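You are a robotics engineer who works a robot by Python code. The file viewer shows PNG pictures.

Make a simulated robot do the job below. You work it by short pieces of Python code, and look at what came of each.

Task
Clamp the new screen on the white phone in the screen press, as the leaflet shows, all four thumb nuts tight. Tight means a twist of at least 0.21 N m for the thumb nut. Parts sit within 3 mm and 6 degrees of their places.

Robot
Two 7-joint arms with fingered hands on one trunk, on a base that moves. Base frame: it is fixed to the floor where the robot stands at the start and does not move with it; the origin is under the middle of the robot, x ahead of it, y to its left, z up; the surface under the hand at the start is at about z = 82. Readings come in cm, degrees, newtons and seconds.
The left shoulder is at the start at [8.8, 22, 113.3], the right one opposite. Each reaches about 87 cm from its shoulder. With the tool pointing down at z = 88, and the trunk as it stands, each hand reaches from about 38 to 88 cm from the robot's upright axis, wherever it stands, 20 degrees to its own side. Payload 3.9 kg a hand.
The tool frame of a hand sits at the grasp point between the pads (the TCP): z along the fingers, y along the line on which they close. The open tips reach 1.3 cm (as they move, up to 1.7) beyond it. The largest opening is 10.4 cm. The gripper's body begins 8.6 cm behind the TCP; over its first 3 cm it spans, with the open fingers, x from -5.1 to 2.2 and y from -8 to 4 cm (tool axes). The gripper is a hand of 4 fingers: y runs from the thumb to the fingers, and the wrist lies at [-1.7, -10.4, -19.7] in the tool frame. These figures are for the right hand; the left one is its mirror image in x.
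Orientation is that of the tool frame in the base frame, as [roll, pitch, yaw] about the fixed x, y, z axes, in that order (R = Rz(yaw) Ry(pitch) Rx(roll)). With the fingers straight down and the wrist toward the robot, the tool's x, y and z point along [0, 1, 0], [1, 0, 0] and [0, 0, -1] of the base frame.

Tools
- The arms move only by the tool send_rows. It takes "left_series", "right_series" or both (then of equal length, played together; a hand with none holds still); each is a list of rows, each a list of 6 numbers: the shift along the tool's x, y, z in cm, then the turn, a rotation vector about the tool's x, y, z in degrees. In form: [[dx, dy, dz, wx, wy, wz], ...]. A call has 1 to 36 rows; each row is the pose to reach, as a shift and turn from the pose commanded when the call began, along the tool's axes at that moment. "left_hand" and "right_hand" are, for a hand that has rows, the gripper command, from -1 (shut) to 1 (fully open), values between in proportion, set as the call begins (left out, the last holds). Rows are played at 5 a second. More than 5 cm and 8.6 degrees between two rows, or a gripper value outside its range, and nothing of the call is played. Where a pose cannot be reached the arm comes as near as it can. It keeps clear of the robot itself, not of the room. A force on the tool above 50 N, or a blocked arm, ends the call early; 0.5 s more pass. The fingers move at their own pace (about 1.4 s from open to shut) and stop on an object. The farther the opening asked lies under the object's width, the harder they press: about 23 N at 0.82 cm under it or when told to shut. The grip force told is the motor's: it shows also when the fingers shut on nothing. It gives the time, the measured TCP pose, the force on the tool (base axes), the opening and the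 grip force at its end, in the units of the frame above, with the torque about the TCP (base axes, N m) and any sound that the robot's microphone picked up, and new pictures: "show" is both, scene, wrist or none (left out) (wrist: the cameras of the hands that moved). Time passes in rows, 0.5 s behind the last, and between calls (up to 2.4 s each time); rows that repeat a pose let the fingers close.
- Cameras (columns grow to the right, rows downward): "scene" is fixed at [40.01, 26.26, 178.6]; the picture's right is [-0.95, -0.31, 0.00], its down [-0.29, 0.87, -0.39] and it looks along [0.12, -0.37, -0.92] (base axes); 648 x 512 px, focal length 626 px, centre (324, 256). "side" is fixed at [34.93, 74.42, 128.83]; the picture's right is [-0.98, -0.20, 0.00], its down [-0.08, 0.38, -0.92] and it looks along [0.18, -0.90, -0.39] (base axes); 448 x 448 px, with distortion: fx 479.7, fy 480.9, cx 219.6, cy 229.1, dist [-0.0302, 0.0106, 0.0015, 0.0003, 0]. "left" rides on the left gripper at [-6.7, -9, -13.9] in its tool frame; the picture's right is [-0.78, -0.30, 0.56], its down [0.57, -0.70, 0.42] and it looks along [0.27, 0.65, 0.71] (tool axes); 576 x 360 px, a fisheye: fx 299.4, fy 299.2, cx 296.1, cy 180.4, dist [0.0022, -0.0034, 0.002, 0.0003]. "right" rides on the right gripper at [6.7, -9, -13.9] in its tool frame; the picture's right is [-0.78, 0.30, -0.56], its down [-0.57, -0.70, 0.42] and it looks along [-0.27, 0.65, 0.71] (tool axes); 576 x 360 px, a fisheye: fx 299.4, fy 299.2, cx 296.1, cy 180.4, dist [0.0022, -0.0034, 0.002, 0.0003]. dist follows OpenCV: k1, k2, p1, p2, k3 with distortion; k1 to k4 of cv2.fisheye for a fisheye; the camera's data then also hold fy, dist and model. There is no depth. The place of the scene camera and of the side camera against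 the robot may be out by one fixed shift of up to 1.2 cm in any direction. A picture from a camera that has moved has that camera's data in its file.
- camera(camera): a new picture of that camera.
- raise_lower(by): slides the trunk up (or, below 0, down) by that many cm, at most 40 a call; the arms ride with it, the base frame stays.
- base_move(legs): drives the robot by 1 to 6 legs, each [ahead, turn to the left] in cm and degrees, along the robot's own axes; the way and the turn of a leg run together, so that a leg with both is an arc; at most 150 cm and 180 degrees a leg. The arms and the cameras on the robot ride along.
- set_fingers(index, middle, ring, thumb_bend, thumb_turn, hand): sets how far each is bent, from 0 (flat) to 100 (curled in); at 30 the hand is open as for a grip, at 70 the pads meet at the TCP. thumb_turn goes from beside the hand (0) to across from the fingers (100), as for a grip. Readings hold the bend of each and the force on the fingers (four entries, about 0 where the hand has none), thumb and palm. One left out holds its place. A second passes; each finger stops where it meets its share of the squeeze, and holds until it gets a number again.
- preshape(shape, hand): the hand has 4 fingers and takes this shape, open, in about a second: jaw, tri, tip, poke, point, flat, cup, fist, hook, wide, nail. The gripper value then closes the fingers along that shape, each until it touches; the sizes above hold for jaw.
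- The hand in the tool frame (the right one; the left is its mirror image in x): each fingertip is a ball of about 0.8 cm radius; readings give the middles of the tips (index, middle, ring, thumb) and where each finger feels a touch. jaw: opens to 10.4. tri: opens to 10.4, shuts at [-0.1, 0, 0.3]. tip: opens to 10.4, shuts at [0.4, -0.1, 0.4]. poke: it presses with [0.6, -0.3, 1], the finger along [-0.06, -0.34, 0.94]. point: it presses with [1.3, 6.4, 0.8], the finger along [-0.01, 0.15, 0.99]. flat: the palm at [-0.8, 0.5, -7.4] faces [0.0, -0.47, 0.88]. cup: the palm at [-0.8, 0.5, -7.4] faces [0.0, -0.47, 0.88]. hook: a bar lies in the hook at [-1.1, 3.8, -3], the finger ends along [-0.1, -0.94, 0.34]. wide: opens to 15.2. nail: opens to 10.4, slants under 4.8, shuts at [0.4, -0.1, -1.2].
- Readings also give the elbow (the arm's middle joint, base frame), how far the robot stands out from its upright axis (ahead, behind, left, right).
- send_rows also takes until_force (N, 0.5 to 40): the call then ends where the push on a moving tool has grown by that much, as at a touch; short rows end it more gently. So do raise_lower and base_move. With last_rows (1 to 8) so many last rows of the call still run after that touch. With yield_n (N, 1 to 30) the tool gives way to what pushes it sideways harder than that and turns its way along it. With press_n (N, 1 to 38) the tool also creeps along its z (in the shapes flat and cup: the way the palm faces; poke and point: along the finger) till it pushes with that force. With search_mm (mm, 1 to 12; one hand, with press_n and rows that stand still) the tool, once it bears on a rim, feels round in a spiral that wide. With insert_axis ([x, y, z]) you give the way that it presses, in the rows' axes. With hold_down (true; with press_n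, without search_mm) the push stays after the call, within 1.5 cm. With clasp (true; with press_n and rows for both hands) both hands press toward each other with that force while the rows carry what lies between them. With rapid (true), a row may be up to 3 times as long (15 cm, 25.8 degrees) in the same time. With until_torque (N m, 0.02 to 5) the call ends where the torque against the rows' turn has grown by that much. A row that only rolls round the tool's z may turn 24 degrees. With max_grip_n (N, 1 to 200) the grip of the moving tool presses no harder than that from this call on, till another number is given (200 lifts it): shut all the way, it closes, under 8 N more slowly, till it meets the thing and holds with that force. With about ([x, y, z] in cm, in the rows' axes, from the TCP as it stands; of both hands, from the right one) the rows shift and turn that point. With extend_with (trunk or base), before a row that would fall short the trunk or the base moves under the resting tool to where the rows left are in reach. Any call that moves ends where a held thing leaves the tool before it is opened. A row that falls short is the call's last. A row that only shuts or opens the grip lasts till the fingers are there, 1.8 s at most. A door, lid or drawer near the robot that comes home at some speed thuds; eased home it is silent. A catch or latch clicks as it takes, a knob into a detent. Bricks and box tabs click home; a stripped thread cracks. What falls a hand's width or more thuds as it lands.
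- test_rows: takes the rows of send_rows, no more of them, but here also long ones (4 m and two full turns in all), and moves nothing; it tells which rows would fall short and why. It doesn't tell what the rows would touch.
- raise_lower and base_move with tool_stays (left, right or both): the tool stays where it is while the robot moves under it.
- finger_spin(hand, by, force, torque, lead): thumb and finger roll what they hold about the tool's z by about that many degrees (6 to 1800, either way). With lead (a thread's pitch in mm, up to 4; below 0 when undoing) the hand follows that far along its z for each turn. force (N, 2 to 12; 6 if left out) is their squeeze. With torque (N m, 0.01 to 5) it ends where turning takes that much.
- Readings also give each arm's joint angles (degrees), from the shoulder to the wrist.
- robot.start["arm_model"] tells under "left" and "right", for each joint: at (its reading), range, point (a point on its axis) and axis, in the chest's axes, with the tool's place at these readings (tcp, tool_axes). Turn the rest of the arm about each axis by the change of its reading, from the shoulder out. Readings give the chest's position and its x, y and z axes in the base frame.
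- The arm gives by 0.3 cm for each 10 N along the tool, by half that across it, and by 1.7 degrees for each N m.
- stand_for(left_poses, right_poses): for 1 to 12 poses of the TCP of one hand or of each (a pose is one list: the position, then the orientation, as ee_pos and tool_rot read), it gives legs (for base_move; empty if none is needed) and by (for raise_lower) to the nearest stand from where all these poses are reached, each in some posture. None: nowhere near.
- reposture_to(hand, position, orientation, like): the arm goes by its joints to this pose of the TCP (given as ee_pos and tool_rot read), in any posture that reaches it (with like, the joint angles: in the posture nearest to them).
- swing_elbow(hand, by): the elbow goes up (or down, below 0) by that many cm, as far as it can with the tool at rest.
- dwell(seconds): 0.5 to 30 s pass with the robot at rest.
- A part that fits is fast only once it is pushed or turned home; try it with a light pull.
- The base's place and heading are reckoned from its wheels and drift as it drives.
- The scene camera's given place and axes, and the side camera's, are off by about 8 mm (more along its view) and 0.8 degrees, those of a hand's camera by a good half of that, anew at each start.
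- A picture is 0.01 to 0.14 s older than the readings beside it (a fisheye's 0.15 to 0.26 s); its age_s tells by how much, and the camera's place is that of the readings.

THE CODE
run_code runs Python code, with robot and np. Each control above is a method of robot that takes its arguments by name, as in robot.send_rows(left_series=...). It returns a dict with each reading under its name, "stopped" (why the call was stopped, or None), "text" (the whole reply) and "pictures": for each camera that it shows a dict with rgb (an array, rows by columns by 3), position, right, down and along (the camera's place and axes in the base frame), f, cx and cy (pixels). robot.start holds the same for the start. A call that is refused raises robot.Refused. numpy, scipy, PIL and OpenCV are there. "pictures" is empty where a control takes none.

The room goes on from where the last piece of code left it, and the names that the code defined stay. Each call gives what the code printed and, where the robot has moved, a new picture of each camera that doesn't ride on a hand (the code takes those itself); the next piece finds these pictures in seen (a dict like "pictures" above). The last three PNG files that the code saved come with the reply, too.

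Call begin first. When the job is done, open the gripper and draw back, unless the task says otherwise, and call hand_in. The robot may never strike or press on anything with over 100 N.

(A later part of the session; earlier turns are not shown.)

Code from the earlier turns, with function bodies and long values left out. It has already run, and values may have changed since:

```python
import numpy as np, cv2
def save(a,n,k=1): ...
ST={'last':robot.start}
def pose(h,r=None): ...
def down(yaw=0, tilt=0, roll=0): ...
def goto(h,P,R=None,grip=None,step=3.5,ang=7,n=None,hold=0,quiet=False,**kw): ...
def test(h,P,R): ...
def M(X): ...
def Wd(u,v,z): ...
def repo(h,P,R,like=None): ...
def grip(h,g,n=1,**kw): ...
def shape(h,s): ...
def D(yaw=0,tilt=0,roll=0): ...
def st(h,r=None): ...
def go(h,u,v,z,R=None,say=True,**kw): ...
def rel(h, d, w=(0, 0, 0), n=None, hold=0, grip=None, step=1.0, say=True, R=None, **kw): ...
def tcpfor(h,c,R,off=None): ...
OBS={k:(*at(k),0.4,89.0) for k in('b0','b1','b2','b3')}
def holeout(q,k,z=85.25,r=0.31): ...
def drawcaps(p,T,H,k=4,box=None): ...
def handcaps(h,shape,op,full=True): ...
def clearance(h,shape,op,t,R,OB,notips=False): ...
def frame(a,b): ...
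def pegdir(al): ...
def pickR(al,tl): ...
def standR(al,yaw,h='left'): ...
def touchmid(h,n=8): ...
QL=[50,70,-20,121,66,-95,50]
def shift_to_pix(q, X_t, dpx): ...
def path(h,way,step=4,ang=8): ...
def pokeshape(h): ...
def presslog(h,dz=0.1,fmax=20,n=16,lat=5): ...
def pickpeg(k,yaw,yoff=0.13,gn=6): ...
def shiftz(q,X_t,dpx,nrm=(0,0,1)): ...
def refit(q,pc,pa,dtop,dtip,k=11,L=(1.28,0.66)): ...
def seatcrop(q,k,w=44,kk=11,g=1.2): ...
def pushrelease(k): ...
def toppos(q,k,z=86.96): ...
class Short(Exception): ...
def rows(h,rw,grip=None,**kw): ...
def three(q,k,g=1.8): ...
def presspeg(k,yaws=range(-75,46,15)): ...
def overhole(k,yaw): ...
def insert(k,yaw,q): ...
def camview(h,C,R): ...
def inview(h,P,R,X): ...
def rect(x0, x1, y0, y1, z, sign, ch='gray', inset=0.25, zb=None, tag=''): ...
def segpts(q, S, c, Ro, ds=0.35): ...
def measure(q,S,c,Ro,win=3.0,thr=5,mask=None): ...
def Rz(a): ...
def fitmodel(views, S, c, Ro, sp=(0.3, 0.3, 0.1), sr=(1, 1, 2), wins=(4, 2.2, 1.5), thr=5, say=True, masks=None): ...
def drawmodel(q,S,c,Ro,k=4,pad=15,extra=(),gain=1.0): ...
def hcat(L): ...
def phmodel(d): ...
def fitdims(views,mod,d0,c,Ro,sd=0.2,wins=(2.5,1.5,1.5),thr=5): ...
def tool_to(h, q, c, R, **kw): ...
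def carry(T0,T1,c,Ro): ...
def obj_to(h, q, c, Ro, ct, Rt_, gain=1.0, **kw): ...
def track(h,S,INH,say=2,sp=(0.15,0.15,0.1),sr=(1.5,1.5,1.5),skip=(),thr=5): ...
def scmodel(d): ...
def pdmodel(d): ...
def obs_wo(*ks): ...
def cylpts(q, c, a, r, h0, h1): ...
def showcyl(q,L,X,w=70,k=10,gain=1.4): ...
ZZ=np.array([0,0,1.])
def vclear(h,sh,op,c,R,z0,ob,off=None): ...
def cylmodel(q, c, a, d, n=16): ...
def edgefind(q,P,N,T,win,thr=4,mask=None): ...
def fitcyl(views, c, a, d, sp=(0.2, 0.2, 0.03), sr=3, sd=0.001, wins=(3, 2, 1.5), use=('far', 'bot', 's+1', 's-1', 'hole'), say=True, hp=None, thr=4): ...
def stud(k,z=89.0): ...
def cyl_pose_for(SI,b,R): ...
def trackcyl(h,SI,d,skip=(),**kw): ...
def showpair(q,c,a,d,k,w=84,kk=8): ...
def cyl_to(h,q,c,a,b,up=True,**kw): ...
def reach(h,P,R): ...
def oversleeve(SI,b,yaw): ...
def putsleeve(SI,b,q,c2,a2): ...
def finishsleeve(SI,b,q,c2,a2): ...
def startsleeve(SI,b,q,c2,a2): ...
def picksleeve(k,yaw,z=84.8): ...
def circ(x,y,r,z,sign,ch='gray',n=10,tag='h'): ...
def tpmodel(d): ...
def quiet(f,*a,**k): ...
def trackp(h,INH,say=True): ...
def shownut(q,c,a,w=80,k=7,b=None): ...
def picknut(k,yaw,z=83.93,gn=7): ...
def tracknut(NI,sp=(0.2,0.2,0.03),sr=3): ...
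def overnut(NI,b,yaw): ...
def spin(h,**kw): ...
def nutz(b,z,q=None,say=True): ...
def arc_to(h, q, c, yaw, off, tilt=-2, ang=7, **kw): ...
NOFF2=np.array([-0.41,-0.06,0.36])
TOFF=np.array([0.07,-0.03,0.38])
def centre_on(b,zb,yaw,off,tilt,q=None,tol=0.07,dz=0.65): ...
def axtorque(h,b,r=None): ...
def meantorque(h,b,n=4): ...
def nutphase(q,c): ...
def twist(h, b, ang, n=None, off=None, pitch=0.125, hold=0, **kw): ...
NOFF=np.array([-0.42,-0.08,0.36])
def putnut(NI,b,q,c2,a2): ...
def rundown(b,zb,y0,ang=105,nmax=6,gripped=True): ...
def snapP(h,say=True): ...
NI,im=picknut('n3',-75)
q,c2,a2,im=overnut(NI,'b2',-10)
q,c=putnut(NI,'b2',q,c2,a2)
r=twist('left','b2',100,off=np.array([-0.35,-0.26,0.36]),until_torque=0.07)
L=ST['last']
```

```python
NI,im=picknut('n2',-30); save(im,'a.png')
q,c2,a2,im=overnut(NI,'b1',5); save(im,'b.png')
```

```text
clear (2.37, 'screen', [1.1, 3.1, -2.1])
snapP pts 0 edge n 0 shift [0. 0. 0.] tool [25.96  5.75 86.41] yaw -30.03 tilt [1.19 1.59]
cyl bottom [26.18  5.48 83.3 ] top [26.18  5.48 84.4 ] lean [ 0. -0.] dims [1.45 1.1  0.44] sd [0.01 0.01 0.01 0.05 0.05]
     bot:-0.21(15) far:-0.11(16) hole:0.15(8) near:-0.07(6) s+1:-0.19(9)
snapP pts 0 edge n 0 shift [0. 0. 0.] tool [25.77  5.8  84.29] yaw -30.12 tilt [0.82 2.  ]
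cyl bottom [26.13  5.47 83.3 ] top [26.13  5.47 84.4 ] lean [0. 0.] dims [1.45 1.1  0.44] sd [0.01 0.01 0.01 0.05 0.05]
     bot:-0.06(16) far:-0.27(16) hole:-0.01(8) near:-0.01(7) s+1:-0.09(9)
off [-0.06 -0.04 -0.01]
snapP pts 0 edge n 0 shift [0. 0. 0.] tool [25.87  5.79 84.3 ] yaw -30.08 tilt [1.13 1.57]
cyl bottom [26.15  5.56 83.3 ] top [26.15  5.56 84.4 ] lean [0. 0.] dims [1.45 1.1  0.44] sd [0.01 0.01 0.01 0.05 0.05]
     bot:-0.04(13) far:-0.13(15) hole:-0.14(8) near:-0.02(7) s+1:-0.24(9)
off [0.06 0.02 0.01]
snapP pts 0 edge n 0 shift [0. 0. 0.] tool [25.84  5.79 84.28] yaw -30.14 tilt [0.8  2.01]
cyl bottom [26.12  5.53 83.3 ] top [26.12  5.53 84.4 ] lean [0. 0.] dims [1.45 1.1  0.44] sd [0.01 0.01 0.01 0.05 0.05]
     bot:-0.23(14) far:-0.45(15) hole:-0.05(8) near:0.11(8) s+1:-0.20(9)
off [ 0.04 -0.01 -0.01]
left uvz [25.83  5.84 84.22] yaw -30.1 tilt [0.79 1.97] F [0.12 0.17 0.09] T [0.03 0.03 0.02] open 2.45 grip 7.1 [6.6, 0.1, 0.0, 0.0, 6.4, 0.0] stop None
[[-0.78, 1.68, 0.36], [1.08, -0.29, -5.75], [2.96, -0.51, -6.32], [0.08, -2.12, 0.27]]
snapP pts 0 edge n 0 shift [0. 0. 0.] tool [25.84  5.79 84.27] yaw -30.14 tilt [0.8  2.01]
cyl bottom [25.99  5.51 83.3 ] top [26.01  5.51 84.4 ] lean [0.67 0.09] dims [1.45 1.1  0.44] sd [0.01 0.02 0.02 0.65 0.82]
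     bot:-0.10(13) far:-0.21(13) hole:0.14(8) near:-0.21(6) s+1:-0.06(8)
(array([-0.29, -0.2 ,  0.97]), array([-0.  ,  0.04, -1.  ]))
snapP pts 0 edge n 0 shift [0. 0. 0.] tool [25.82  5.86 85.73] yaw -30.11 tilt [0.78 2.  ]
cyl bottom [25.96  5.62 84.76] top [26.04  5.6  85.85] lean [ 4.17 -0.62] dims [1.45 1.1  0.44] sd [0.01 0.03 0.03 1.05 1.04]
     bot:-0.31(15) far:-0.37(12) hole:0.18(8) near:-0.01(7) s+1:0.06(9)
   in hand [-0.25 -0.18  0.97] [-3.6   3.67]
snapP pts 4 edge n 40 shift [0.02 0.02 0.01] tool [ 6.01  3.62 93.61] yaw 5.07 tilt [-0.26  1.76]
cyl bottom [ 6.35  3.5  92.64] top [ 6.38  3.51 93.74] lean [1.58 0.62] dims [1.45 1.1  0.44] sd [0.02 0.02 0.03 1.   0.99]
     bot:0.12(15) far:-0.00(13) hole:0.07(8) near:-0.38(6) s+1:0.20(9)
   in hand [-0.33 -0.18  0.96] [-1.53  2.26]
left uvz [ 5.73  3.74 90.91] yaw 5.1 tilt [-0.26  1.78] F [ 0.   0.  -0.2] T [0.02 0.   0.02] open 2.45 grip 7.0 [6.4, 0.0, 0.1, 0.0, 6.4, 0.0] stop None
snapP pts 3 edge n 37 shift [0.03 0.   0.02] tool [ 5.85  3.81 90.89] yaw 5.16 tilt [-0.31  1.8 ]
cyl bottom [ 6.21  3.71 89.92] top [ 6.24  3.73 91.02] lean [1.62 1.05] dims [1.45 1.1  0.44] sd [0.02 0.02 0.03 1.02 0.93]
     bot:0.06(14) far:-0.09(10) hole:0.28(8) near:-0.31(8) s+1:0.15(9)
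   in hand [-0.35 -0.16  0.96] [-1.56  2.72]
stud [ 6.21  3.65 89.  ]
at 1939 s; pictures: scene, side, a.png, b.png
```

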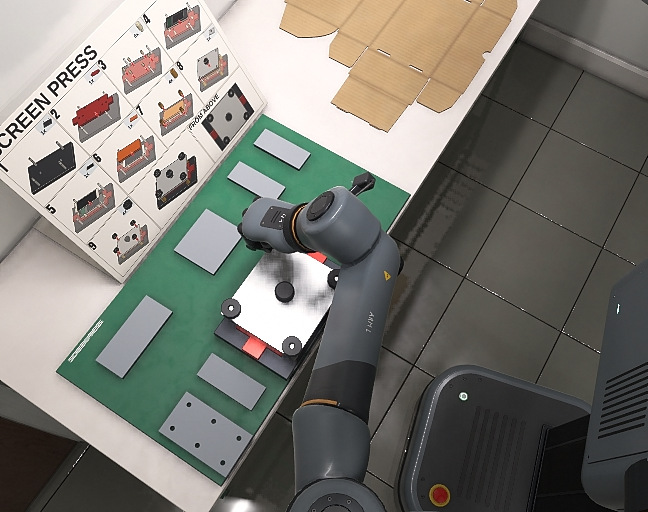

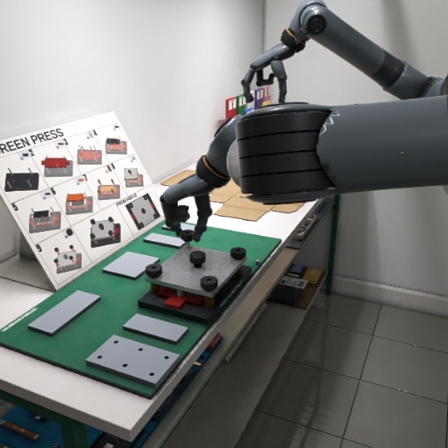

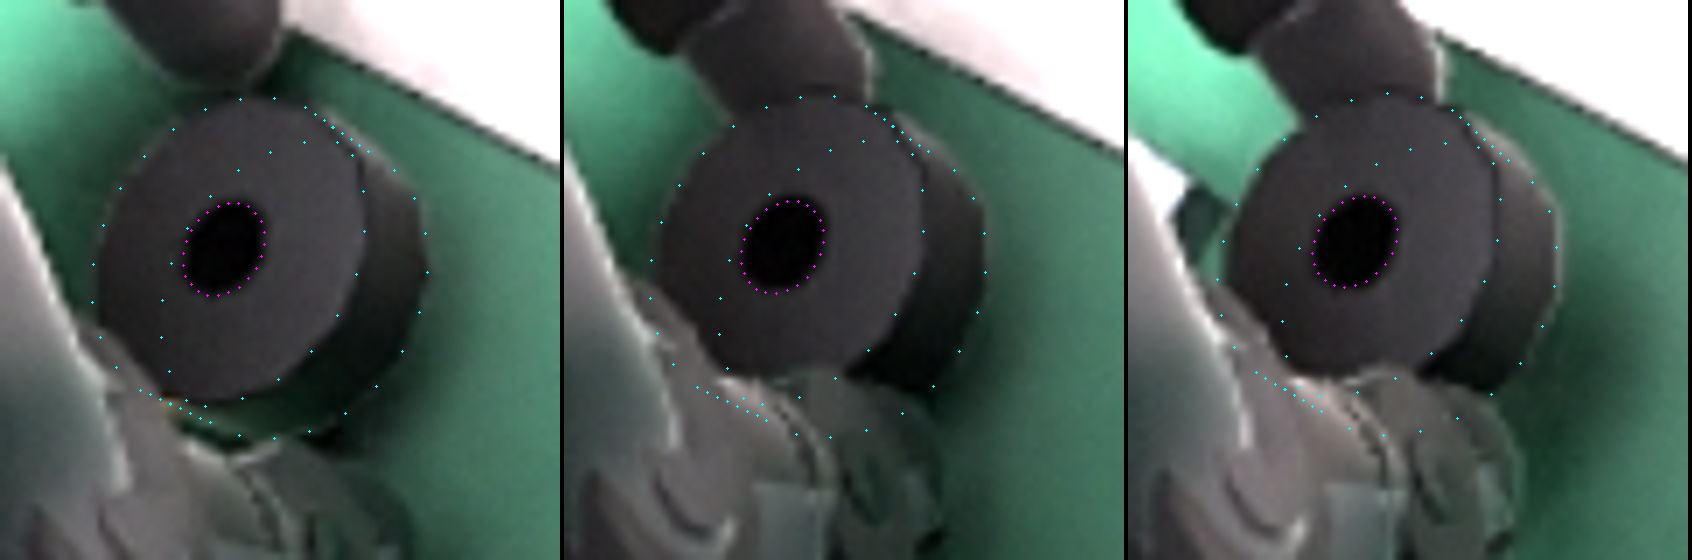

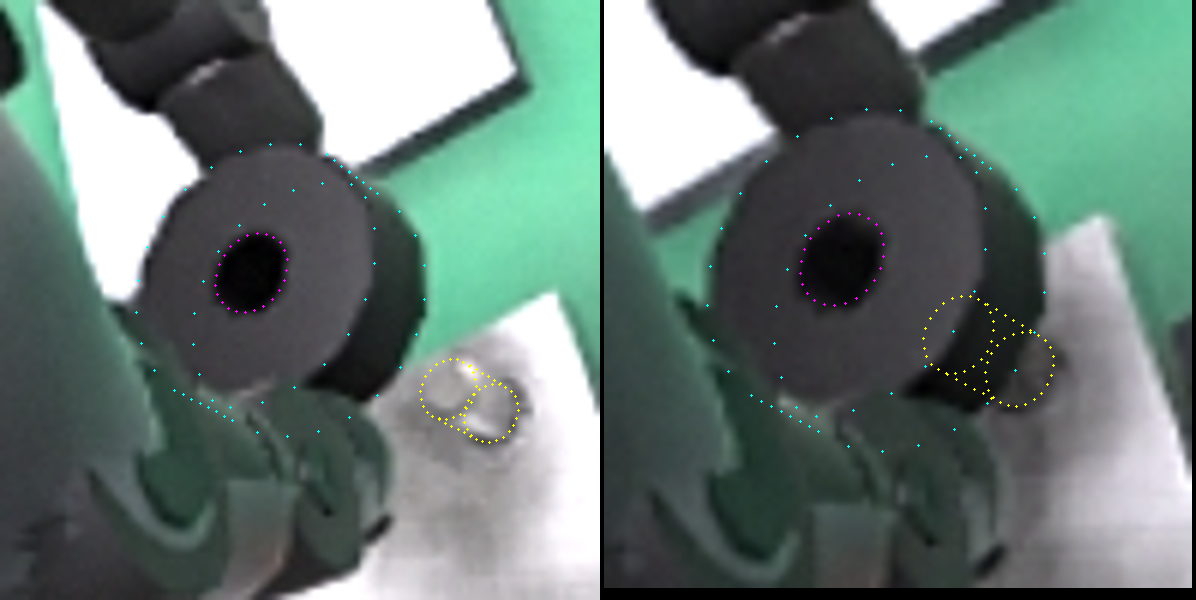

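```python
q,c=putnut(NI,'b1',q,c2,a2); save(shownut(q,c,ZZ,84,7,'b1'),'a.png')
print(robot.test_rows(left_series=[[0,0,0,0,0,a] for a in range(7,106,7)])['text'][:100])
```

```text
Traceback (most recent call last):
  File "code184", line 1, in <module>
    q,c=putnut(NI,'b1',q,c2,a2); save(shownut(q,c,ZZ,84,7,'b1'),'a.png')
        ~~~~~~^^^^^^^^^^^^^^^^^
  File "code174", line 5, in putnut
    r=cyl_to('left',q,c2,a2,stud(b,88.45),up=False,step=0.04,until_force=3)
  File "code143", line 15, in cyl_to
    return rel(h,M(t2)-M(t),np.degrees(BM.T@w),R=R,**kw)
  File "code87", line 5, in rows
    r=_rows0(h,rw,grip,**kw)
Refused: the rows must be a list of 1 to 36 entries
at 1939 s; pictures: none, as the robot has not moved
```

```python
r=cyl_to('left',q,c2,a2,stud('b1',88.45),up=False,n=35,until_force=3)
q,c2,a2=tracknut(NI,sp=(0.2,0.2,0.05)); st('left'); q,c,a=nutz('b1',M(c2)[2],q)
save(shownut(q,c,ZZ,84,7,'b1'),'a.png')
print(robot.test_rows(left_series=[[0,0,0,0,0,a] for a in range(7,106,7)])['text'][:100])
```

```text
left uvz [ 5.79  3.71 89.45] yaw 5.0 tilt [-0.16  1.79] F [-1.43 -0.04  1.9 ] T [ 0.02 -0.01  0.  ] open 2.46 grip 6.8 [7.3, 0.0, 0.0, 0.0, 6.6, 0.1] stop None
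snapP pts 3 edge n 30 shift [ 0.02 -0.    0.  ] tool [ 5.84  3.79 89.54] yaw 5.05 tilt [-0.16  1.78]
cyl bottom [ 6.16  3.77 88.59] top [ 6.17  3.79 89.69] lean [0.81 0.81] dims [1.45 1.1  0.44] sd [0.02 0.03 0.04 1.06 0.94]
     bot:0.05(13) far:-0.02(14) hole:-0.02(8) near:0.07(7) s+1:0.17(9)
   in hand [-0.32 -0.08  0.95] [-0.87  2.52]
left uvz [ 5.79  3.72 89.45] yaw 5.0 tilt [-0.16  1.79] F [-1.09  0.47  2.46] T [-0.01  0.02  0.  ] open 2.46 grip 6.9 [7.2, 0.0, 0.0, 0.0, 6.6, 0.0] stop None
cyl bottom [ 6.22  3.65 88.74] top [ 6.22  3.65 89.84] lean [-0.    0.01] dims [1.45 1.1  0.44] sd [0.01 0.01 0.02 0.1  0.1 ]
     bot:-0.02(12) far:-0.13(15) hole:0.21(8) near:-0.19(6) s+1:0.61(9)
every row is in reach
left fingertips at the last pose, as now bent (base frame): [[56.9, -10.8, 89.
at 1947 s; pictures: scene, side, a.png
```

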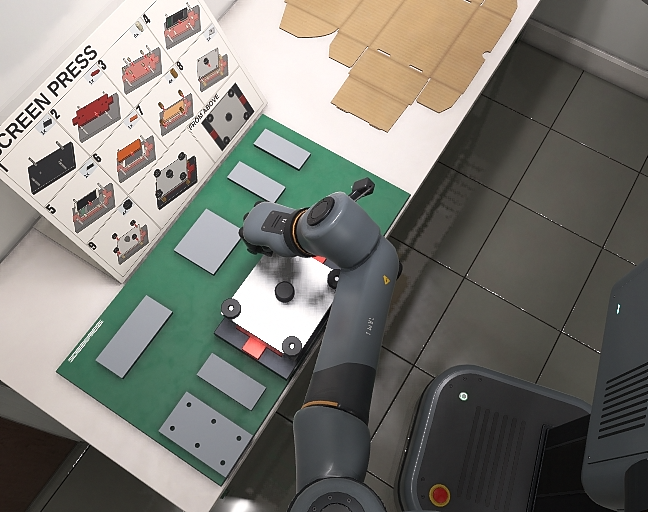

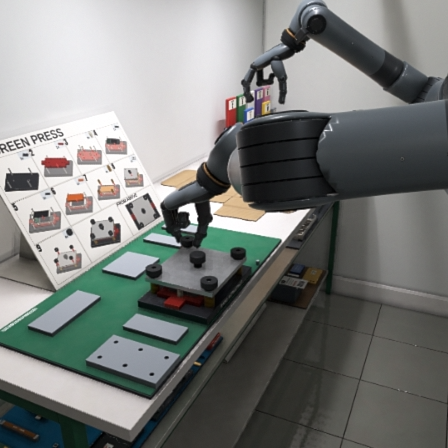

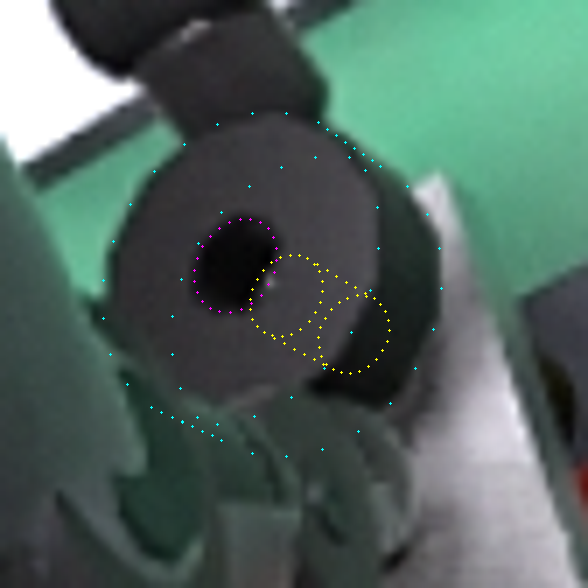

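```python
r=twist('left','b1',100,off=np.array([-0.36,-0.14,0.36]),until_torque=0.07); st('left'); grip('left',-0.22,1)
if not r['stopped']:
    done,zb=rundown('b1',88.72,5,nmax=17,gripped=False)
    q,zb=centre_on('b1',zb,5,NOFF2,-2,tol=0.1); print(done)
    save(shownut(q,Wd(*stud('b1',zb)),ZZ,84,7,'b1'),'a.png')
```

```text
left uvz [ 6.27  3.97 89.46] yaw -94.9 tilt [ 1.98 -0.37] F [-1.64  1.25  4.5 ] T [-0.01  0.01  0.01] open 2.4 grip 6.8 [6.1, 0.0, 0.1, 0.0, 7.7, 0.0] stop None
  head bottom 88.79 off [ 0.12 -0.18 -0.3 ] yaw -94.8
  head bottom 88.75 off [-0.06 -0.13 -0.01] yaw 5.0
  head bottom 88.74 off [-0.08  0.01 -0.1 ] yaw 4.9
stroke 0 turned 104 T 0.035 F [-0.91  1.63  0.1 ] open 2.25 stop 
  head bottom 88.75 off [ 0.12 -0.08 -0.14] yaw -99.6
  head bottom 88.69 off [-0.05 -0.15  0.08] yaw 4.7
  head bottom 88.67 off [-0.07  0.03  0.01] yaw 5.2
stroke 1 turned 105 T 0.053 F [-0.87  0.2   0.6 ] open 2.27 stop 
  head bottom 88.71 off [ 0.11 -0.07 -0.  ] yaw -99.9
  head bottom 88.67 off [-0.09 -0.11 -0.02] yaw 4.9
  head bottom 88.67 off [0.01 0.01 0.01] yaw 4.8
stroke 2 turned 105 T 0.028 F [ 0.09 -1.21  1.1 ] open 2.29 stop 
  head bottom 88.70 off [ 0.08 -0.11 -0.02] yaw -99.9
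  head bottom 88.64 off [-0.05 -0.08  0.02] yaw 4.9
stroke 3 turned 105 T -0.001 F [ 0.19 -0.78  0.4 ] open 2.64 stop 
  head bottom 88.63 off [-0.03 -0.01 -0.01] yaw -100.1
  head bottom 88.62 off [-0.08 -0.04  0.04] yaw 4.8
stroke 4 turned 105 T 0.049 F [0.44 0.31 1.3 ] open 2.56 stop 
  head bottom 88.61 off [ 0.04  0.   -0.01] yaw -100.1
  head bottom 88.56 off [-0.07 -0.1   0.01] yaw 5.2
stroke 5 turned 105 T 0.056 F [ 1.17  0.28 -0.1 ] open 2.45 stop 
  head bottom 88.58 off [ 0.05 -0.   -0.02] yaw -99.8
  head bottom 88.53 off [-0.05 -0.1   0.08] yaw 4.8
  head bottom 88.54 off [-0.01 -0.06 -0.07] yaw 5.2
stroke 6 turned 105 T 0.006 F [3.18 0.87 0.2 ] open 1.97 stop 
  head bottom 88.52 off [ 0.04 -0.01 -0.06] yaw -99.9
  head bottom 88.50 off [-0.03 -0.01  0.08] yaw 5.2
stroke 7 turned 105 T -0.001 F [ 0.19 -0.78  0.6 ] open 2.45 stop 
  head bottom 88.50 off [-0.03 -0.06 -0.01] yaw -100.1
  head bottom 88.46 off [-0.05 -0.04  0.07] yaw 5.2
stroke 8 turned 105 T 0.004 F [3.86 1.04 0.7 ] open 2.22 stop 
  head bottom 88.46 off [0.03 0.02 0.01] yaw -99.9
  head bottom 88.43 off [-0.07 -0.14  0.06] yaw 5.3
  head bottom 88.43 off [-0.   -0.05 -0.07] yaw 4.8
stroke 9 turned 105 T 0.048 F [0.46 0.21 0.3 ] open 2.4 stop 
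  head bottom 88.44 off [ 0.07 -0.04 -0.12] yaw -100.1
  head bottom 88.38 off [ 0.04 -0.03  0.1 ] yaw 4.9
stroke 10 turned 105 T -0.008 F [ 1.6   0.18 -0.5 ] open 2.39 stop 
  head bottom 88.41 off [ 0.03 -0.07  0.06] yaw -100.0
  head bottom 88.37 off [-0.04 -0.12 -0.02] yaw 5.1
  head bottom 88.37 off [-0.02 -0.06 -0.08] yaw 5.0
stroke 11 turned 105 T 0.049 F [0.81 0.92 0.  ] open 2.71 stop 
  head bottom 88.38 off [ 0.07 -0.02 -0.02] yaw -99.9
  head bottom 88.34 off [-0.01 -0.1   0.04] yaw 4.7
  head bottom 88.34 off [ 0.03  0.05 -0.01] yaw 5.1
stroke 12 turned 105 T -0.005 F [ 1.31 -0.3   0.9 ] open 2.4 stop 
  head bottom 88.35 off [ 0.08 -0.11 -0.08] yaw -99.9
  head bottom 88.31 off [-0.09 -0.12  0.03] yaw 4.9
  head bottom 88.31 off [ 0.06  0.05 -0.01] yaw 5.0
stroke 13 turned 105 T 0.036 F [-1.56 -1.2   2.  ] open 2.32 stop 
  head bottom 88.32 off [ 0.15 -0.09 -0.04] yaw -99.7
  head bottom 88.28 off [-0.05 -0.12  0.01] yaw 4.9
  head bottom 88.30 off [ 0.09  0.05 -0.02] yaw 5.0
stroke 14 turned 37 T 0.034 F [-0.34 -0.7   0.3 ] open 2.45 stop stopped in row 6 (left hand): the torque grew by the amount asked; the
  head bottom 88.28 off [0.08 0.   0.02] yaw -32.1
  head bottom 88.28 off [-0.06  0.   -0.02] yaw 5.3
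True
at 2142 s; pictures: scene, side, a.png
```

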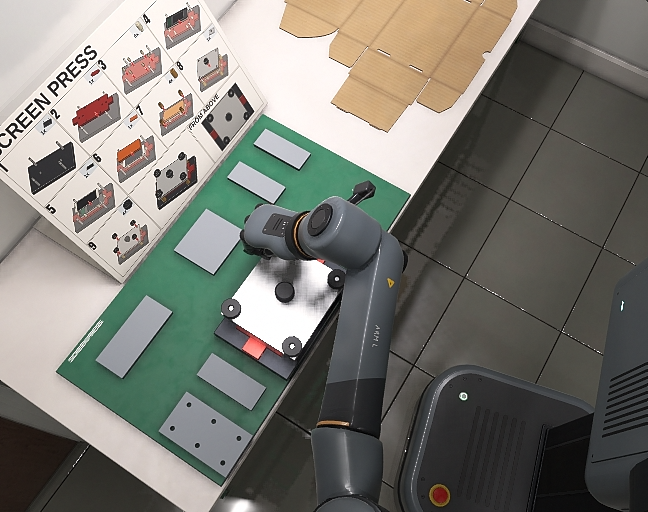

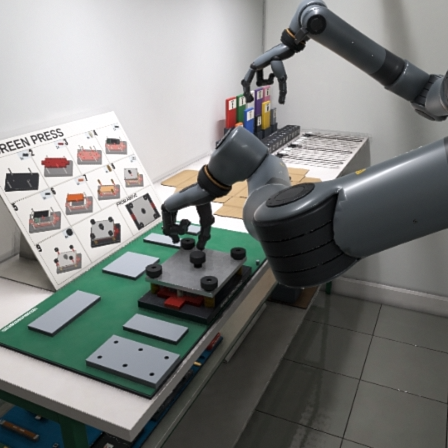

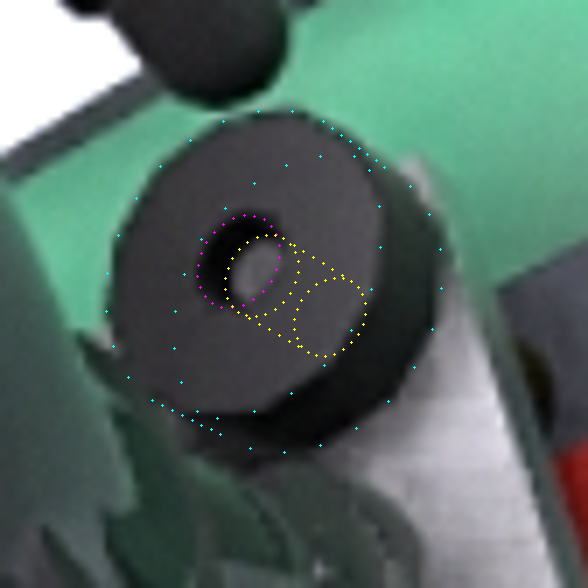

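```python
OBS['nut_b1']=(OBS['b1'][0],OBS['b1'][1],1.47,89.4)
rel('left',(0,0,3.5),step=0.8,until_force=4,say=False); shape('left','tri'); grip('left',-0.18,2)
LOG={}
def tighten(b,yaw,target=0.29,gn=20,maxang=75):
    t=M(pose('left')[0])
    if np.hypot(*(t[:2]-stud(b)[:2]))>1:
        if t[2]<93: rel('left',(0,0,93.5-t[2]),step=1,say=False,until_force=4)
        R=D(yaw,-1); P=tcpfor('left',stud(b,92.8),R,TOFF); reach('left',P,R); goto('left',P,R,quiet=True,step=2.5)
    q,zb=centre_on(b,88.28,yaw,TOFF,-1); T0,s,F=meantorque('left',b,5); p0=nutphase(q,Wd(*stud(b,zb)))[0]; print('zero %.3f'%T0,'phase %.1f'%p0)
    grip('left',-1,6,max_grip_n=gn); T,s,F=meantorque('left',b,2); tot=0; L=[]
    while tot<maxang:
        a=4 if T<target-0.14 else (2.5 if T<target-0.07 else 1.5)
        r=twist('left',b,a,n=1); tot+=a; T1=axtorque('left',b)[0]; T,s,F=meantorque('left',b,2); T=(2*T+T1)/3
        q=snapP('left',say=False); ph=nutphase(q,Wd(*stud(b,zb)))[0]
        print('  hand %.1f'%tot,'T %.3f'%T,'F',F,'phase %.1f'%ph,ST['last']['left_finger forces'],r['stopped'] or ''); L.append((tot,T,ph))
        if T>target or np.linalg.norm(F)>10: break
    T,s,F=meantorque('left',b,4); print('  holding T %.3f'%T)
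    twist('left',b,-4,n=2); grip('left',-0.18,2); q=snapP('left',say=False); q,c,a=nutz(b,zb,q,say=False); print('  after: head %.2f phase %.1f'%(M(c)[2],nutphase(q,c)[0]))
    LOG.setdefault(b,[]).append(L); return T,shownut(q,c,ZZ,90,6,b)
T,im=tighten('b1',5); save(im,'a.png')
```

```text
head bottom 88.30 off [-0.44 -0.21  3.42] yaw 5.3
  head bottom 88.27 off [-0.08 -0.01 -0.03] yaw 4.7
  head bottom 88.28 off [-0.02  0.08 -0.01] yaw 4.8
  head bottom 88.25 off [0.02 0.03 0.03] yaw 5.2
zero -0.002 phase 22.5
  hand 4.0 T 0.047 F [-0.98 -1.68  0.  ] phase 23.5 [9.0, 10.0, 0.0, 0.0, 18.6, 0.1] 
  hand 8.0 T 0.100 F [-1.09 -1.45 -0.5 ] phase 19.8 [9.2, 10.6, 0.0, 0.1, 19.2, 0.0] 
  hand 12.0 T 0.127 F [-2.25 -2.6  -0.05] phase 16.7 [8.6, 11.0, 0.1, 0.0, 19.5, 0.1] 
  hand 16.0 T 0.136 F [-0.14 -1.99  0.2 ] phase 10.0 [9.4, 11.5, 0.1, 0.1, 19.3, 0.0] 
  hand 20.0 T 0.136 F [-0.66 -2.78  0.7 ] phase 6.8 [9.5, 11.3, 0.1, 0.0, 19.7, 0.0] 
  hand 24.0 T 0.170 F [ 0.07 -2.86  0.1 ] phase 3.5 [9.5, 11.5, 0.0, 0.0, 19.6, 0.0] 
  hand 26.5 T 0.150 F [-0.08 -2.64 -0.4 ] phase 2.8 [10.7, 10.9, 0.1, 0.0, 20.0, 0.0] 
  hand 30.5 T 0.152 F [-0.54 -2.86  0.25] phase 3.0 [9.7, 12.9, 0.0, 0.0, 20.4, 0.0] 
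  hand 33.0 T 0.195 F [-0.05 -2.33 -0.7 ] phase 26.2 [10.2, 13.6, 0.0, 0.0, 19.9, 0.0] 
  hand 35.5 T 0.166 F [ 1.03 -2.99 -0.25] phase 27.5 [10.2, 12.9, 0.0, 0.1, 20.4, 0.0] 
  hand 38.0 T 0.195 F [-0.8  -1.79 -0.5 ] phase 24.4 [10.0, 13.7, 0.0, 0.1, 20.0, 0.0] 
  hand 40.5 T 0.183 F [-1.77 -2.9   0.2 ] phase 19.8 [9.1, 13.4, 0.1, 0.0, 20.7, 0.0] 
  hand 43.0 T 0.212 F [-1.8  -5.73 -1.35] phase 17.0 [8.9, 12.5, 0.0, 0.0, 20.7, 0.1] 
  hand 45.5 T 0.215 F [-1.31 -2.02 -0.7 ] phase 17.5 [9.3, 13.9, 0.1, 0.0, 19.9, 0.0] 
  hand 48.0 T 0.237 F [-2.97 -3.45  0.2 ] phase 13.6 [8.7, 13.5, 0.0, 0.0, 20.7, 0.1] 
  hand 49.5 T 0.224 F [-2.96 -3.49 -0.25] phase 14.5 [8.9, 13.4, 0.1, 0.0, 20.9, 0.0] 
  hand 51.0 T 0.218 F [-1.95 -3.4  -0.05] phase 14.3 [9.1, 13.2, 0.0, 0.1, 20.6, 0.1] 
  hand 53.5 T 0.252 F [-1.89 -3.9   0.55] phase 13.4 [9.1, 13.2, 0.1, 0.0, 20.8, 0.0] 
  hand 55.0 T 0.245 F [-2.48 -3.38 -0.45] phase 10.3 [8.9, 13.6, 0.0, 0.0, 21.1, 0.0] 
  hand 56.5 T 0.256 F [-0.72 -2.33 -0.2 ] phase 8.0 [9.5, 14.7, 0.1, 0.0, 20.6, 0.1] 
  hand 58.0 T 0.288 F [-2.01 -4.03  0.25] phase 7.3 [9.1, 14.2, 0.1, 0.0, 21.6, 0.1] 
  hand 59.5 T 0.290 F [-0.71 -2.8   0.55] phase 6.6 [9.8, 14.8, 0.0, 0.0, 20.8, 0.0] 
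  hand 61.0 T 0.273 F [-2.14 -3.71  0.5 ] phase 5.3 [9.1, 14.4, 0.0, 0.0, 21.7, 0.1] 
  hand 62.5 T 0.274 F [-0.55 -2.6   0.5 ] phase 3.5 [9.8, 14.7, 0.0, 0.0, 20.7, 0.0] 
  hand 64.0 T 0.281 F [-1.78 -3.93 -0.15] phase 0.2 [9.5, 14.5, 0.1, 0.0, 21.3, 0.1] 
  hand 65.5 T 0.271 F [-2.78 -4.02 -0.05] phase 29.3 [9.8, 14.7, 0.0, 0.0, 21.3, 0.0] 
  hand 67.0 T 0.299 F [-2.08 -0.35 -0.45] phase 28.8 [9.4, 16.5, 0.1, 0.1, 19.9, 0.1] 
  holding T 0.303
  after: head 88.30 phase 28.7
at 2218 s; pictures: scene, side, a.png
```

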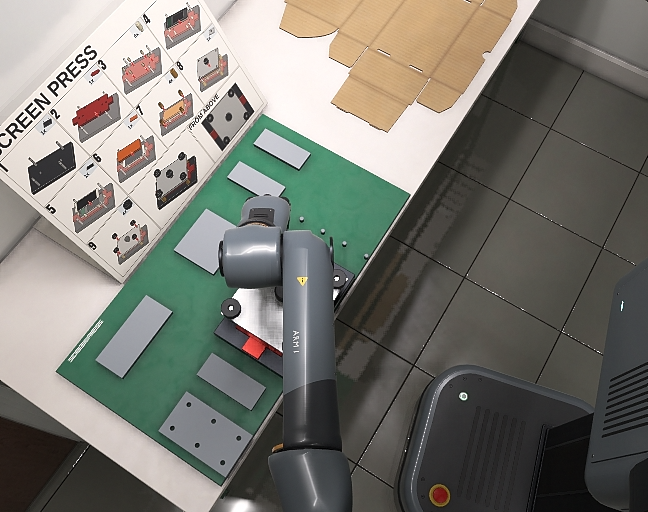

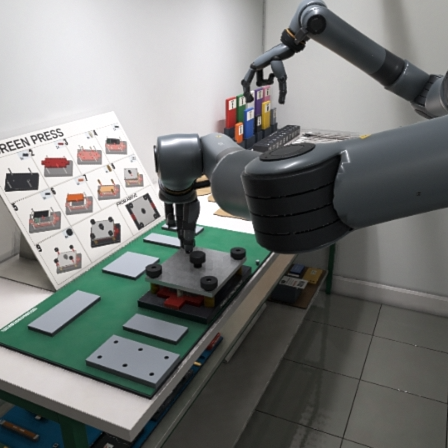

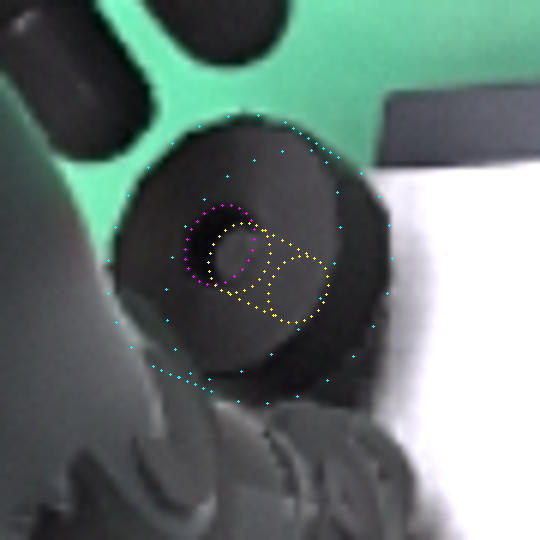

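```python
T,im=tighten('b2',-5,maxang=85); save(im,'a.png')
```

```text
head bottom 88.31 off [-0.1  -0.29  3.97] yaw -4.6
  head bottom 88.25 off [ 0.07  0.1  -0.07] yaw -5.0
  head bottom 88.27 off [ 0.02 -0.01  0.04] yaw -5.1
zero 0.016 phase 20.4
  hand 4.0 T 0.126 F [ 0.98  0.19 -0.1 ] phase 20.4 [8.6, 9.8, 0.0, 0.0, 18.6, 0.0] 
  hand 8.0 T 0.126 F [ 2.66 -1.    0.05] phase 17.1 [8.7, 9.9, 0.1, 0.1, 19.3, 0.1] 
  hand 12.0 T 0.159 F [ 2.07 -1.56  0.15] phase 11.5 [8.0, 9.6, 0.0, 0.0, 19.6, 0.0] 
  hand 14.5 T 0.157 F [1.92 0.15 0.  ] phase 8.6 [9.0, 10.4, 0.0, 0.0, 19.0, 0.1] 
  hand 17.0 T 0.179 F [ 3.53 -0.33 -0.1 ] phase 7.9 [9.4, 9.9, 0.1, 0.0, 19.3, 0.0] 
  hand 19.5 T 0.173 F [ 0.81 -2.07  0.05] phase 5.8 [8.5, 9.8, 0.1, 0.0, 20.2, 0.1] 
  hand 22.0 T 0.199 F [ 1.1  -1.59  0.8 ] phase 3.7 [8.4, 10.3, 0.0, 0.1, 19.8, 0.0] 
  hand 24.5 T 0.170 F [-0.02 -1.6  -0.2 ] phase 1.0 [8.4, 10.3, 0.1, 0.0, 19.8, 0.0] 
  hand 27.0 T 0.216 F [ 0.88 -1.74 -0.1 ] phase 29.3 [8.7, 10.0, 0.0, 0.0, 19.5, 0.0] 
  hand 29.5 T 0.210 F [ 0.03 -0.97 -0.35] phase 26.3 [8.5, 10.8, 0.0, 0.0, 19.4, 0.1] 
  hand 32.0 T 0.203 F [ 0.12 -0.69  0.35] phase 25.3 [8.9, 10.4, 0.1, 0.0, 19.1, 0.0] 
  hand 34.5 T 0.201 F [-0.73 -1.26  0.2 ] phase 23.5 [9.3, 10.4, 0.0, 0.0, 18.9, 0.0] 
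  hand 37.0 T 0.224 F [-0.08 -0.53  0.4 ] phase 21.8 [9.6, 10.0, 0.1, 0.1, 17.6, 0.1] 
  hand 38.5 T 0.220 F [-1.54  1.27 -0.2 ] phase 19.7 [9.5, 10.9, 0.0, 0.0, 17.5, 0.2] 
  hand 41.0 T 0.136 F [-1.21  2.23 -0.05] phase 21.3 [10.7, 8.3, 0.0, 0.0, 16.7, 0.0] 
  hand 45.0 T 0.109 F [-2.07  3.05 -0.2 ] phase 20.7 [11.0, 8.8, 0.0, 0.1, 17.0, 0.1] 
  hand 49.0 T 0.188 F [-2.31  4.02 -0.35] phase 20.6 [11.8, 8.3, 0.1, 0.1, 16.8, 0.1] 
  hand 51.5 T 0.233 F [-2.33  4.94  0.  ] phase 18.4 [11.8, 8.8, 0.0, 0.0, 16.8, 0.0] 
  hand 53.0 T 0.238 F [-2.62  5.08 -0.05] phase 19.8 [11.7, 8.6, 0.0, 0.0, 17.0, 0.1] 
  hand 54.5 T 0.250 F [-2.4   4.41  0.2 ] phase 17.8 [11.4, 8.1, 0.0, 0.1, 16.6, 0.0] 
  hand 56.0 T 0.246 F [-2.68  4.5  -0.55] phase 14.9 [11.5, 8.2, 0.1, 0.0, 16.6, 0.0] 
  hand 57.5 T 0.260 F [-2.91  4.59  0.15] phase 12.6 [12.3, 7.2, 0.0, 0.1, 16.1, 0.0] 
  hand 59.0 T 0.267 F [-2.56  4.83  0.45] phase 13.1 [12.5, 7.2, 0.0, 0.1, 16.4, 0.0] 
  hand 60.5 T 0.269 F [-2.49  4.34 -0.4 ] phase 12.3 [12.6, 7.0, 0.1, 0.0, 16.7, 0.0] 
  hand 62.0 T 0.284 F [-1.86  5.36 -0.1 ] phase 12.1 [12.5, 7.2, 0.0, 0.0, 16.4, 0.1] 
  hand 63.5 T 0.278 F [-1.37  5.69  0.25] phase 10.5 [12.9, 7.2, 0.0, 0.1, 16.5, 0.0] 
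  hand 65.0 T 0.275 F [-3.41  4.73 -0.25] phase 10.1 [12.6, 6.9, 0.0, 0.0, 17.1, 0.0] 
  hand 66.5 T 0.270 F [-2.66  3.78  0.  ] phase 9.1 [12.9, 6.4, 0.1, 0.0, 17.3, 0.0] 
  hand 68.0 T 0.275 F [-0.95  5.43 -0.15] phase 4.8 [13.5, 6.9, 0.0, 0.1, 16.7, 0.0] 
  hand 69.5 T 0.297 F [-2.53  4.07  0.2 ] phase 4.0 [12.9, 6.4, 0.0, 0.1, 17.4, 0.0] 
  holding T 0.314
  after: head 88.30 phase 2.3
at 2299 s; pictures: scene, side, a.png
```

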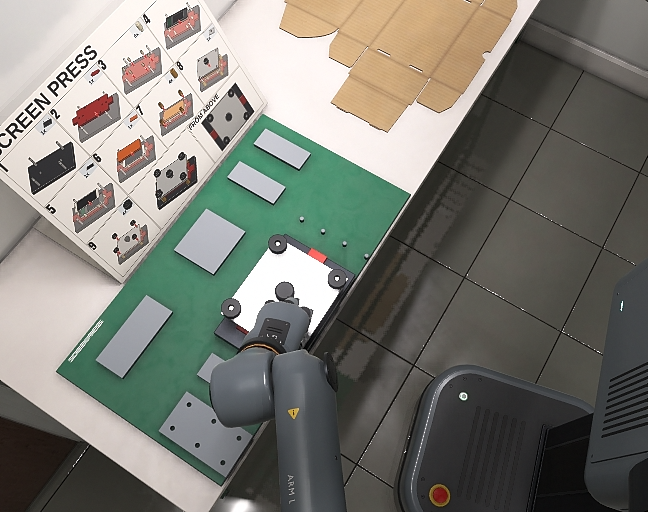

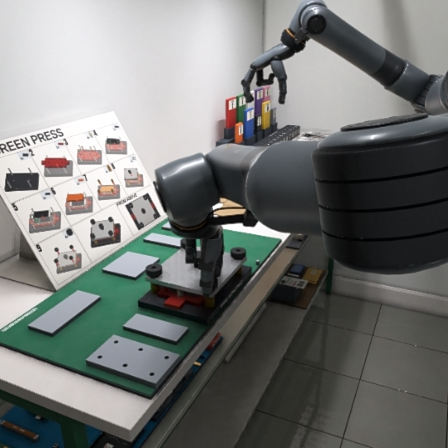

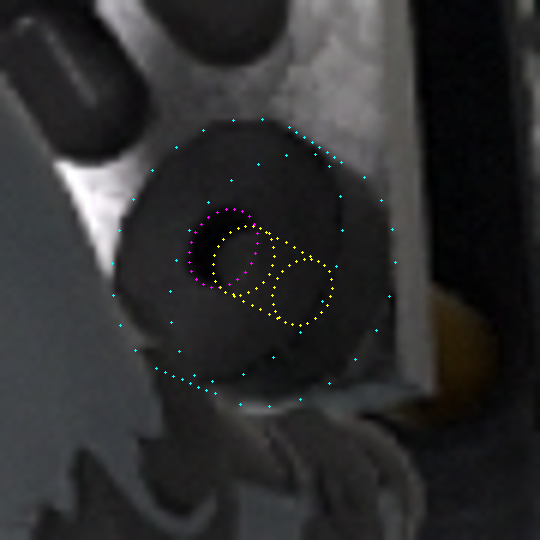

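```python
T,i1=tighten('b0',10,maxang=85)
T,i2=tighten('b3',10,maxang=90); save(hcat([i1,i2]),'a.png')
```

```text
head bottom 88.31 off [ 0.05 -0.08  3.91] yaw 10.2
  head bottom 88.29 off [-0.05  0.01  0.06] yaw 10.2
zero -0.010 phase 17.9
  hand 4.0 T 0.041 F [-1.51 -2.06  0.15] phase 23.7 [9.9, 10.0, 0.0, 0.0, 19.3, 0.0] 
  hand 8.0 T 0.097 F [-0.58 -1.01 -0.15] phase 13.0 [9.9, 11.3, 0.0, 0.0, 19.5, 0.1] 
  hand 12.0 T 0.126 F [-0.61 -1.54  0.25] phase 8.0 [9.7, 11.5, 0.0, 0.0, 19.5, 0.1] 
  hand 16.0 T 0.146 F [-0.46 -1.91 -0.45] phase 4.2 [10.0, 11.3, 0.0, 0.0, 19.1, 0.1] 
  hand 20.0 T 0.134 F [-0.2  -1.28  0.35] phase 4.5 [10.1, 11.0, 0.0, 0.1, 19.0, 0.1] 
  hand 24.0 T 0.144 F [-0.75 -1.36  0.05] phase 0.7 [10.0, 11.0, 0.0, 0.1, 18.5, 0.0] 
  hand 28.0 T 0.160 F [ 0.17 -1.14 -0.15] phase 26.0 [9.6, 11.5, 0.0, 0.0, 18.6, 0.1] 
  hand 30.5 T 0.167 F [-0.39 -1.17 -0.2 ] phase 26.7 [9.8, 11.8, 0.0, 0.0, 18.7, 0.0] 
  hand 33.0 T 0.217 F [ 0.03 -0.97 -0.15] phase 22.3 [9.5, 12.9, 0.1, 0.0, 18.9, 0.1] 
  hand 35.5 T 0.203 F [-0.04 -0.68  0.05] phase 16.5 [9.6, 13.1, 0.0, 0.1, 19.1, 0.0] 
  hand 38.0 T 0.197 F [-0.73 -1.46 -0.4 ] phase 16.7 [9.9, 12.0, 0.0, 0.0, 18.5, 0.0] 
  hand 40.5 T 0.211 F [-0.96 -0.7  -0.25] phase 15.7 [10.0, 12.7, 0.0, 0.0, 18.7, 0.0] 
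  hand 43.0 T 0.207 F [-1.56  0.7   0.4 ] phase 14.2 [10.8, 13.9, 0.0, 0.0, 19.5, 0.1] 
  hand 45.5 T 0.243 F [-0.77  0.84 -0.15] phase 8.0 [10.3, 14.5, 0.0, 0.0, 18.6, 0.0] 
  hand 47.0 T 0.270 F [-0.73  0.7  -0.1 ] phase 7.3 [9.9, 14.6, 0.0, 0.0, 18.7, 0.0] 
  hand 48.5 T 0.270 F [-1.02  1.24  0.2 ] phase 7.9 [9.8, 14.8, 0.0, 0.0, 18.9, 0.0] 
  hand 50.0 T 0.270 F [-1.7   1.08  0.05] phase 8.2 [9.8, 14.7, 0.0, 0.0, 18.9, 0.0] 
  hand 51.5 T 0.260 F [-1.45  1.3  -0.5 ] phase 7.6 [9.6, 14.7, 0.0, 0.0, 19.1, 0.0] 
  hand 53.0 T 0.267 F [-1.08  1.08 -0.05] phase 3.9 [9.6, 14.5, 0.0, 0.1, 19.2, 0.0] 
  hand 54.5 T 0.277 F [-1.56  1.58 -0.15] phase 5.8 [9.2, 14.6, 0.1, 0.1, 19.1, 0.0] 
  hand 56.0 T 0.297 F [-1.64  1.25  0.  ] phase 3.2 [9.4, 14.5, 0.1, 0.0, 19.2, 0.1] 
  holding T 0.273
  after: head 88.30 phase 1.3
  head bottom 88.29 off [0.05 0.06 3.87] yaw 10.0
  head bottom 88.27 off [-0.06 -0.05 -0.12] yaw 9.9
zero 0.004 phase 14.6
  hand 4.0 T 0.071 F [2.14 1.14 0.8 ] phase 8.7 [10.7, 8.8, 0.0, 0.1, 18.6, 0.0] 
  hand 8.0 T 0.070 F [1.97 0.99 0.4 ] phase 7.0 [11.1, 9.1, 0.0, 0.1, 19.7, 0.0] 
  hand 12.0 T 0.074 F [2.92 0.7  0.3 ] phase 4.5 [10.0, 9.4, 0.1, 0.1, 19.1, 0.0] 
  hand 16.0 T 0.090 F [2.93 0.66 0.15] phase 3.5 [9.9, 9.6, 0.1, 0.1, 19.2, 0.0] 
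  hand 20.0 T 0.107 F [2.54 0.56 0.3 ] phase 24.2 [9.8, 9.6, 0.0, 0.0, 19.3, 0.0] 
  hand 24.0 T 0.128 F [ 2.78  0.83 -0.2 ] phase 24.6 [9.9, 9.6, 0.0, 0.0, 19.3, 0.0] 
  hand 28.0 T 0.134 F [ 2.16  0.01 -0.45] phase 23.8 [10.1, 8.7, 0.0, 0.0, 19.5, 0.0] 
  hand 32.0 T 0.145 F [ 1.14  0.59 -0.35] phase 19.7 [9.9, 9.5, 0.1, 0.1, 19.2, 0.0] 
  hand 36.0 T 0.167 F [ 2.61  0.27 -0.7 ] phase 16.7 [10.4, 9.2, 0.0, 0.0, 19.6, 0.1] 
  hand 38.5 T 0.170 F [ 0.67 -0.87  0.1 ] phase 14.4 [9.5, 9.7, 0.1, 0.0, 20.2, 0.0] 
  hand 41.0 T 0.175 F [ 1.13  0.02 -0.05] phase 10.5 [9.5, 10.9, 0.0, 0.0, 21.2, 0.0] 
  hand 43.5 T 0.182 F [-0.35 -1.53 -0.15] phase 8.3 [9.4, 10.3, 0.0, 0.0, 21.2, 0.1] 
  hand 46.0 T 0.209 F [-0.4  -0.92  0.15] phase 1.9 [9.0, 9.9, 0.0, 0.0, 21.2, 0.1] 
  hand 48.5 T 0.205 F [-0.43 -0.98 -0.1 ] phase 1.4 [9.4, 10.0, 0.0, 0.0, 21.3, 0.0] 
  hand 51.0 T 0.226 F [ 0.65 -2.05 -0.9 ] phase 27.6 [9.4, 9.7, 0.0, 0.0, 21.6, 0.0] 
  hand 52.5 T 0.227 F [ 0.37 -3.46  0.25] phase 25.8 [9.6, 8.7, 0.0, 0.1, 21.6, 0.0] 
  hand 54.0 T 0.244 F [ 0.16 -3.   -0.25] phase 26.8 [9.6, 8.7, 0.0, 0.1, 21.6, 0.0] 
  hand 55.5 T 0.248 F [-0.16 -2.3  -0.35] phase 24.8 [9.4, 9.2, 0.0, 0.0, 21.0, 0.0] 
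  hand 57.0 T 0.238 F [ 0.52 -3.42  0.35] phase 23.3 [9.7, 9.0, 0.0, 0.0, 21.7, 0.0] 
  hand 58.5 T 0.241 F [ 0.25 -4.21 -0.75] phase 18.8 [9.7, 8.8, 0.1, 0.0, 21.8, 0.0] 
  hand 60.0 T 0.264 F [ 0.85 -1.6  -0.45] phase 17.2 [10.3, 9.4, 0.0, 0.0, 21.4, 0.0] 
  hand 61.5 T 0.290 F [ 1.36 -3.48 -0.2 ] phase 13.7 [10.3, 9.1, 0.0, 0.0, 22.2, 0.0] 
  hand 63.0 T 0.272 F [ 0.49 -4.56 -0.35] phase 16.1 [10.3, 8.8, 0.1, 0.1, 22.4, 0.0] 
  hand 64.5 T 0.278 F [ 0.15 -2.74  0.6 ] phase 15.3 [10.4, 9.2, 0.0, 0.0, 22.1, 0.1] 
  hand 66.0 T 0.285 F [ 0.44 -2.88 -0.4 ] phase 12.0 [10.0, 9.6, 0.0, 0.0, 22.4, 0.0] 
  hand 67.5 T 0.302 F [ 1.29 -4.06 -0.15] phase 10.7 [10.4, 9.3, 0.0, 0.0, 22.8, 0.0] 
  holding T 0.311
  after: head 88.31 phase 13.8
at 2433 s; pictures: scene, side, a.png
```

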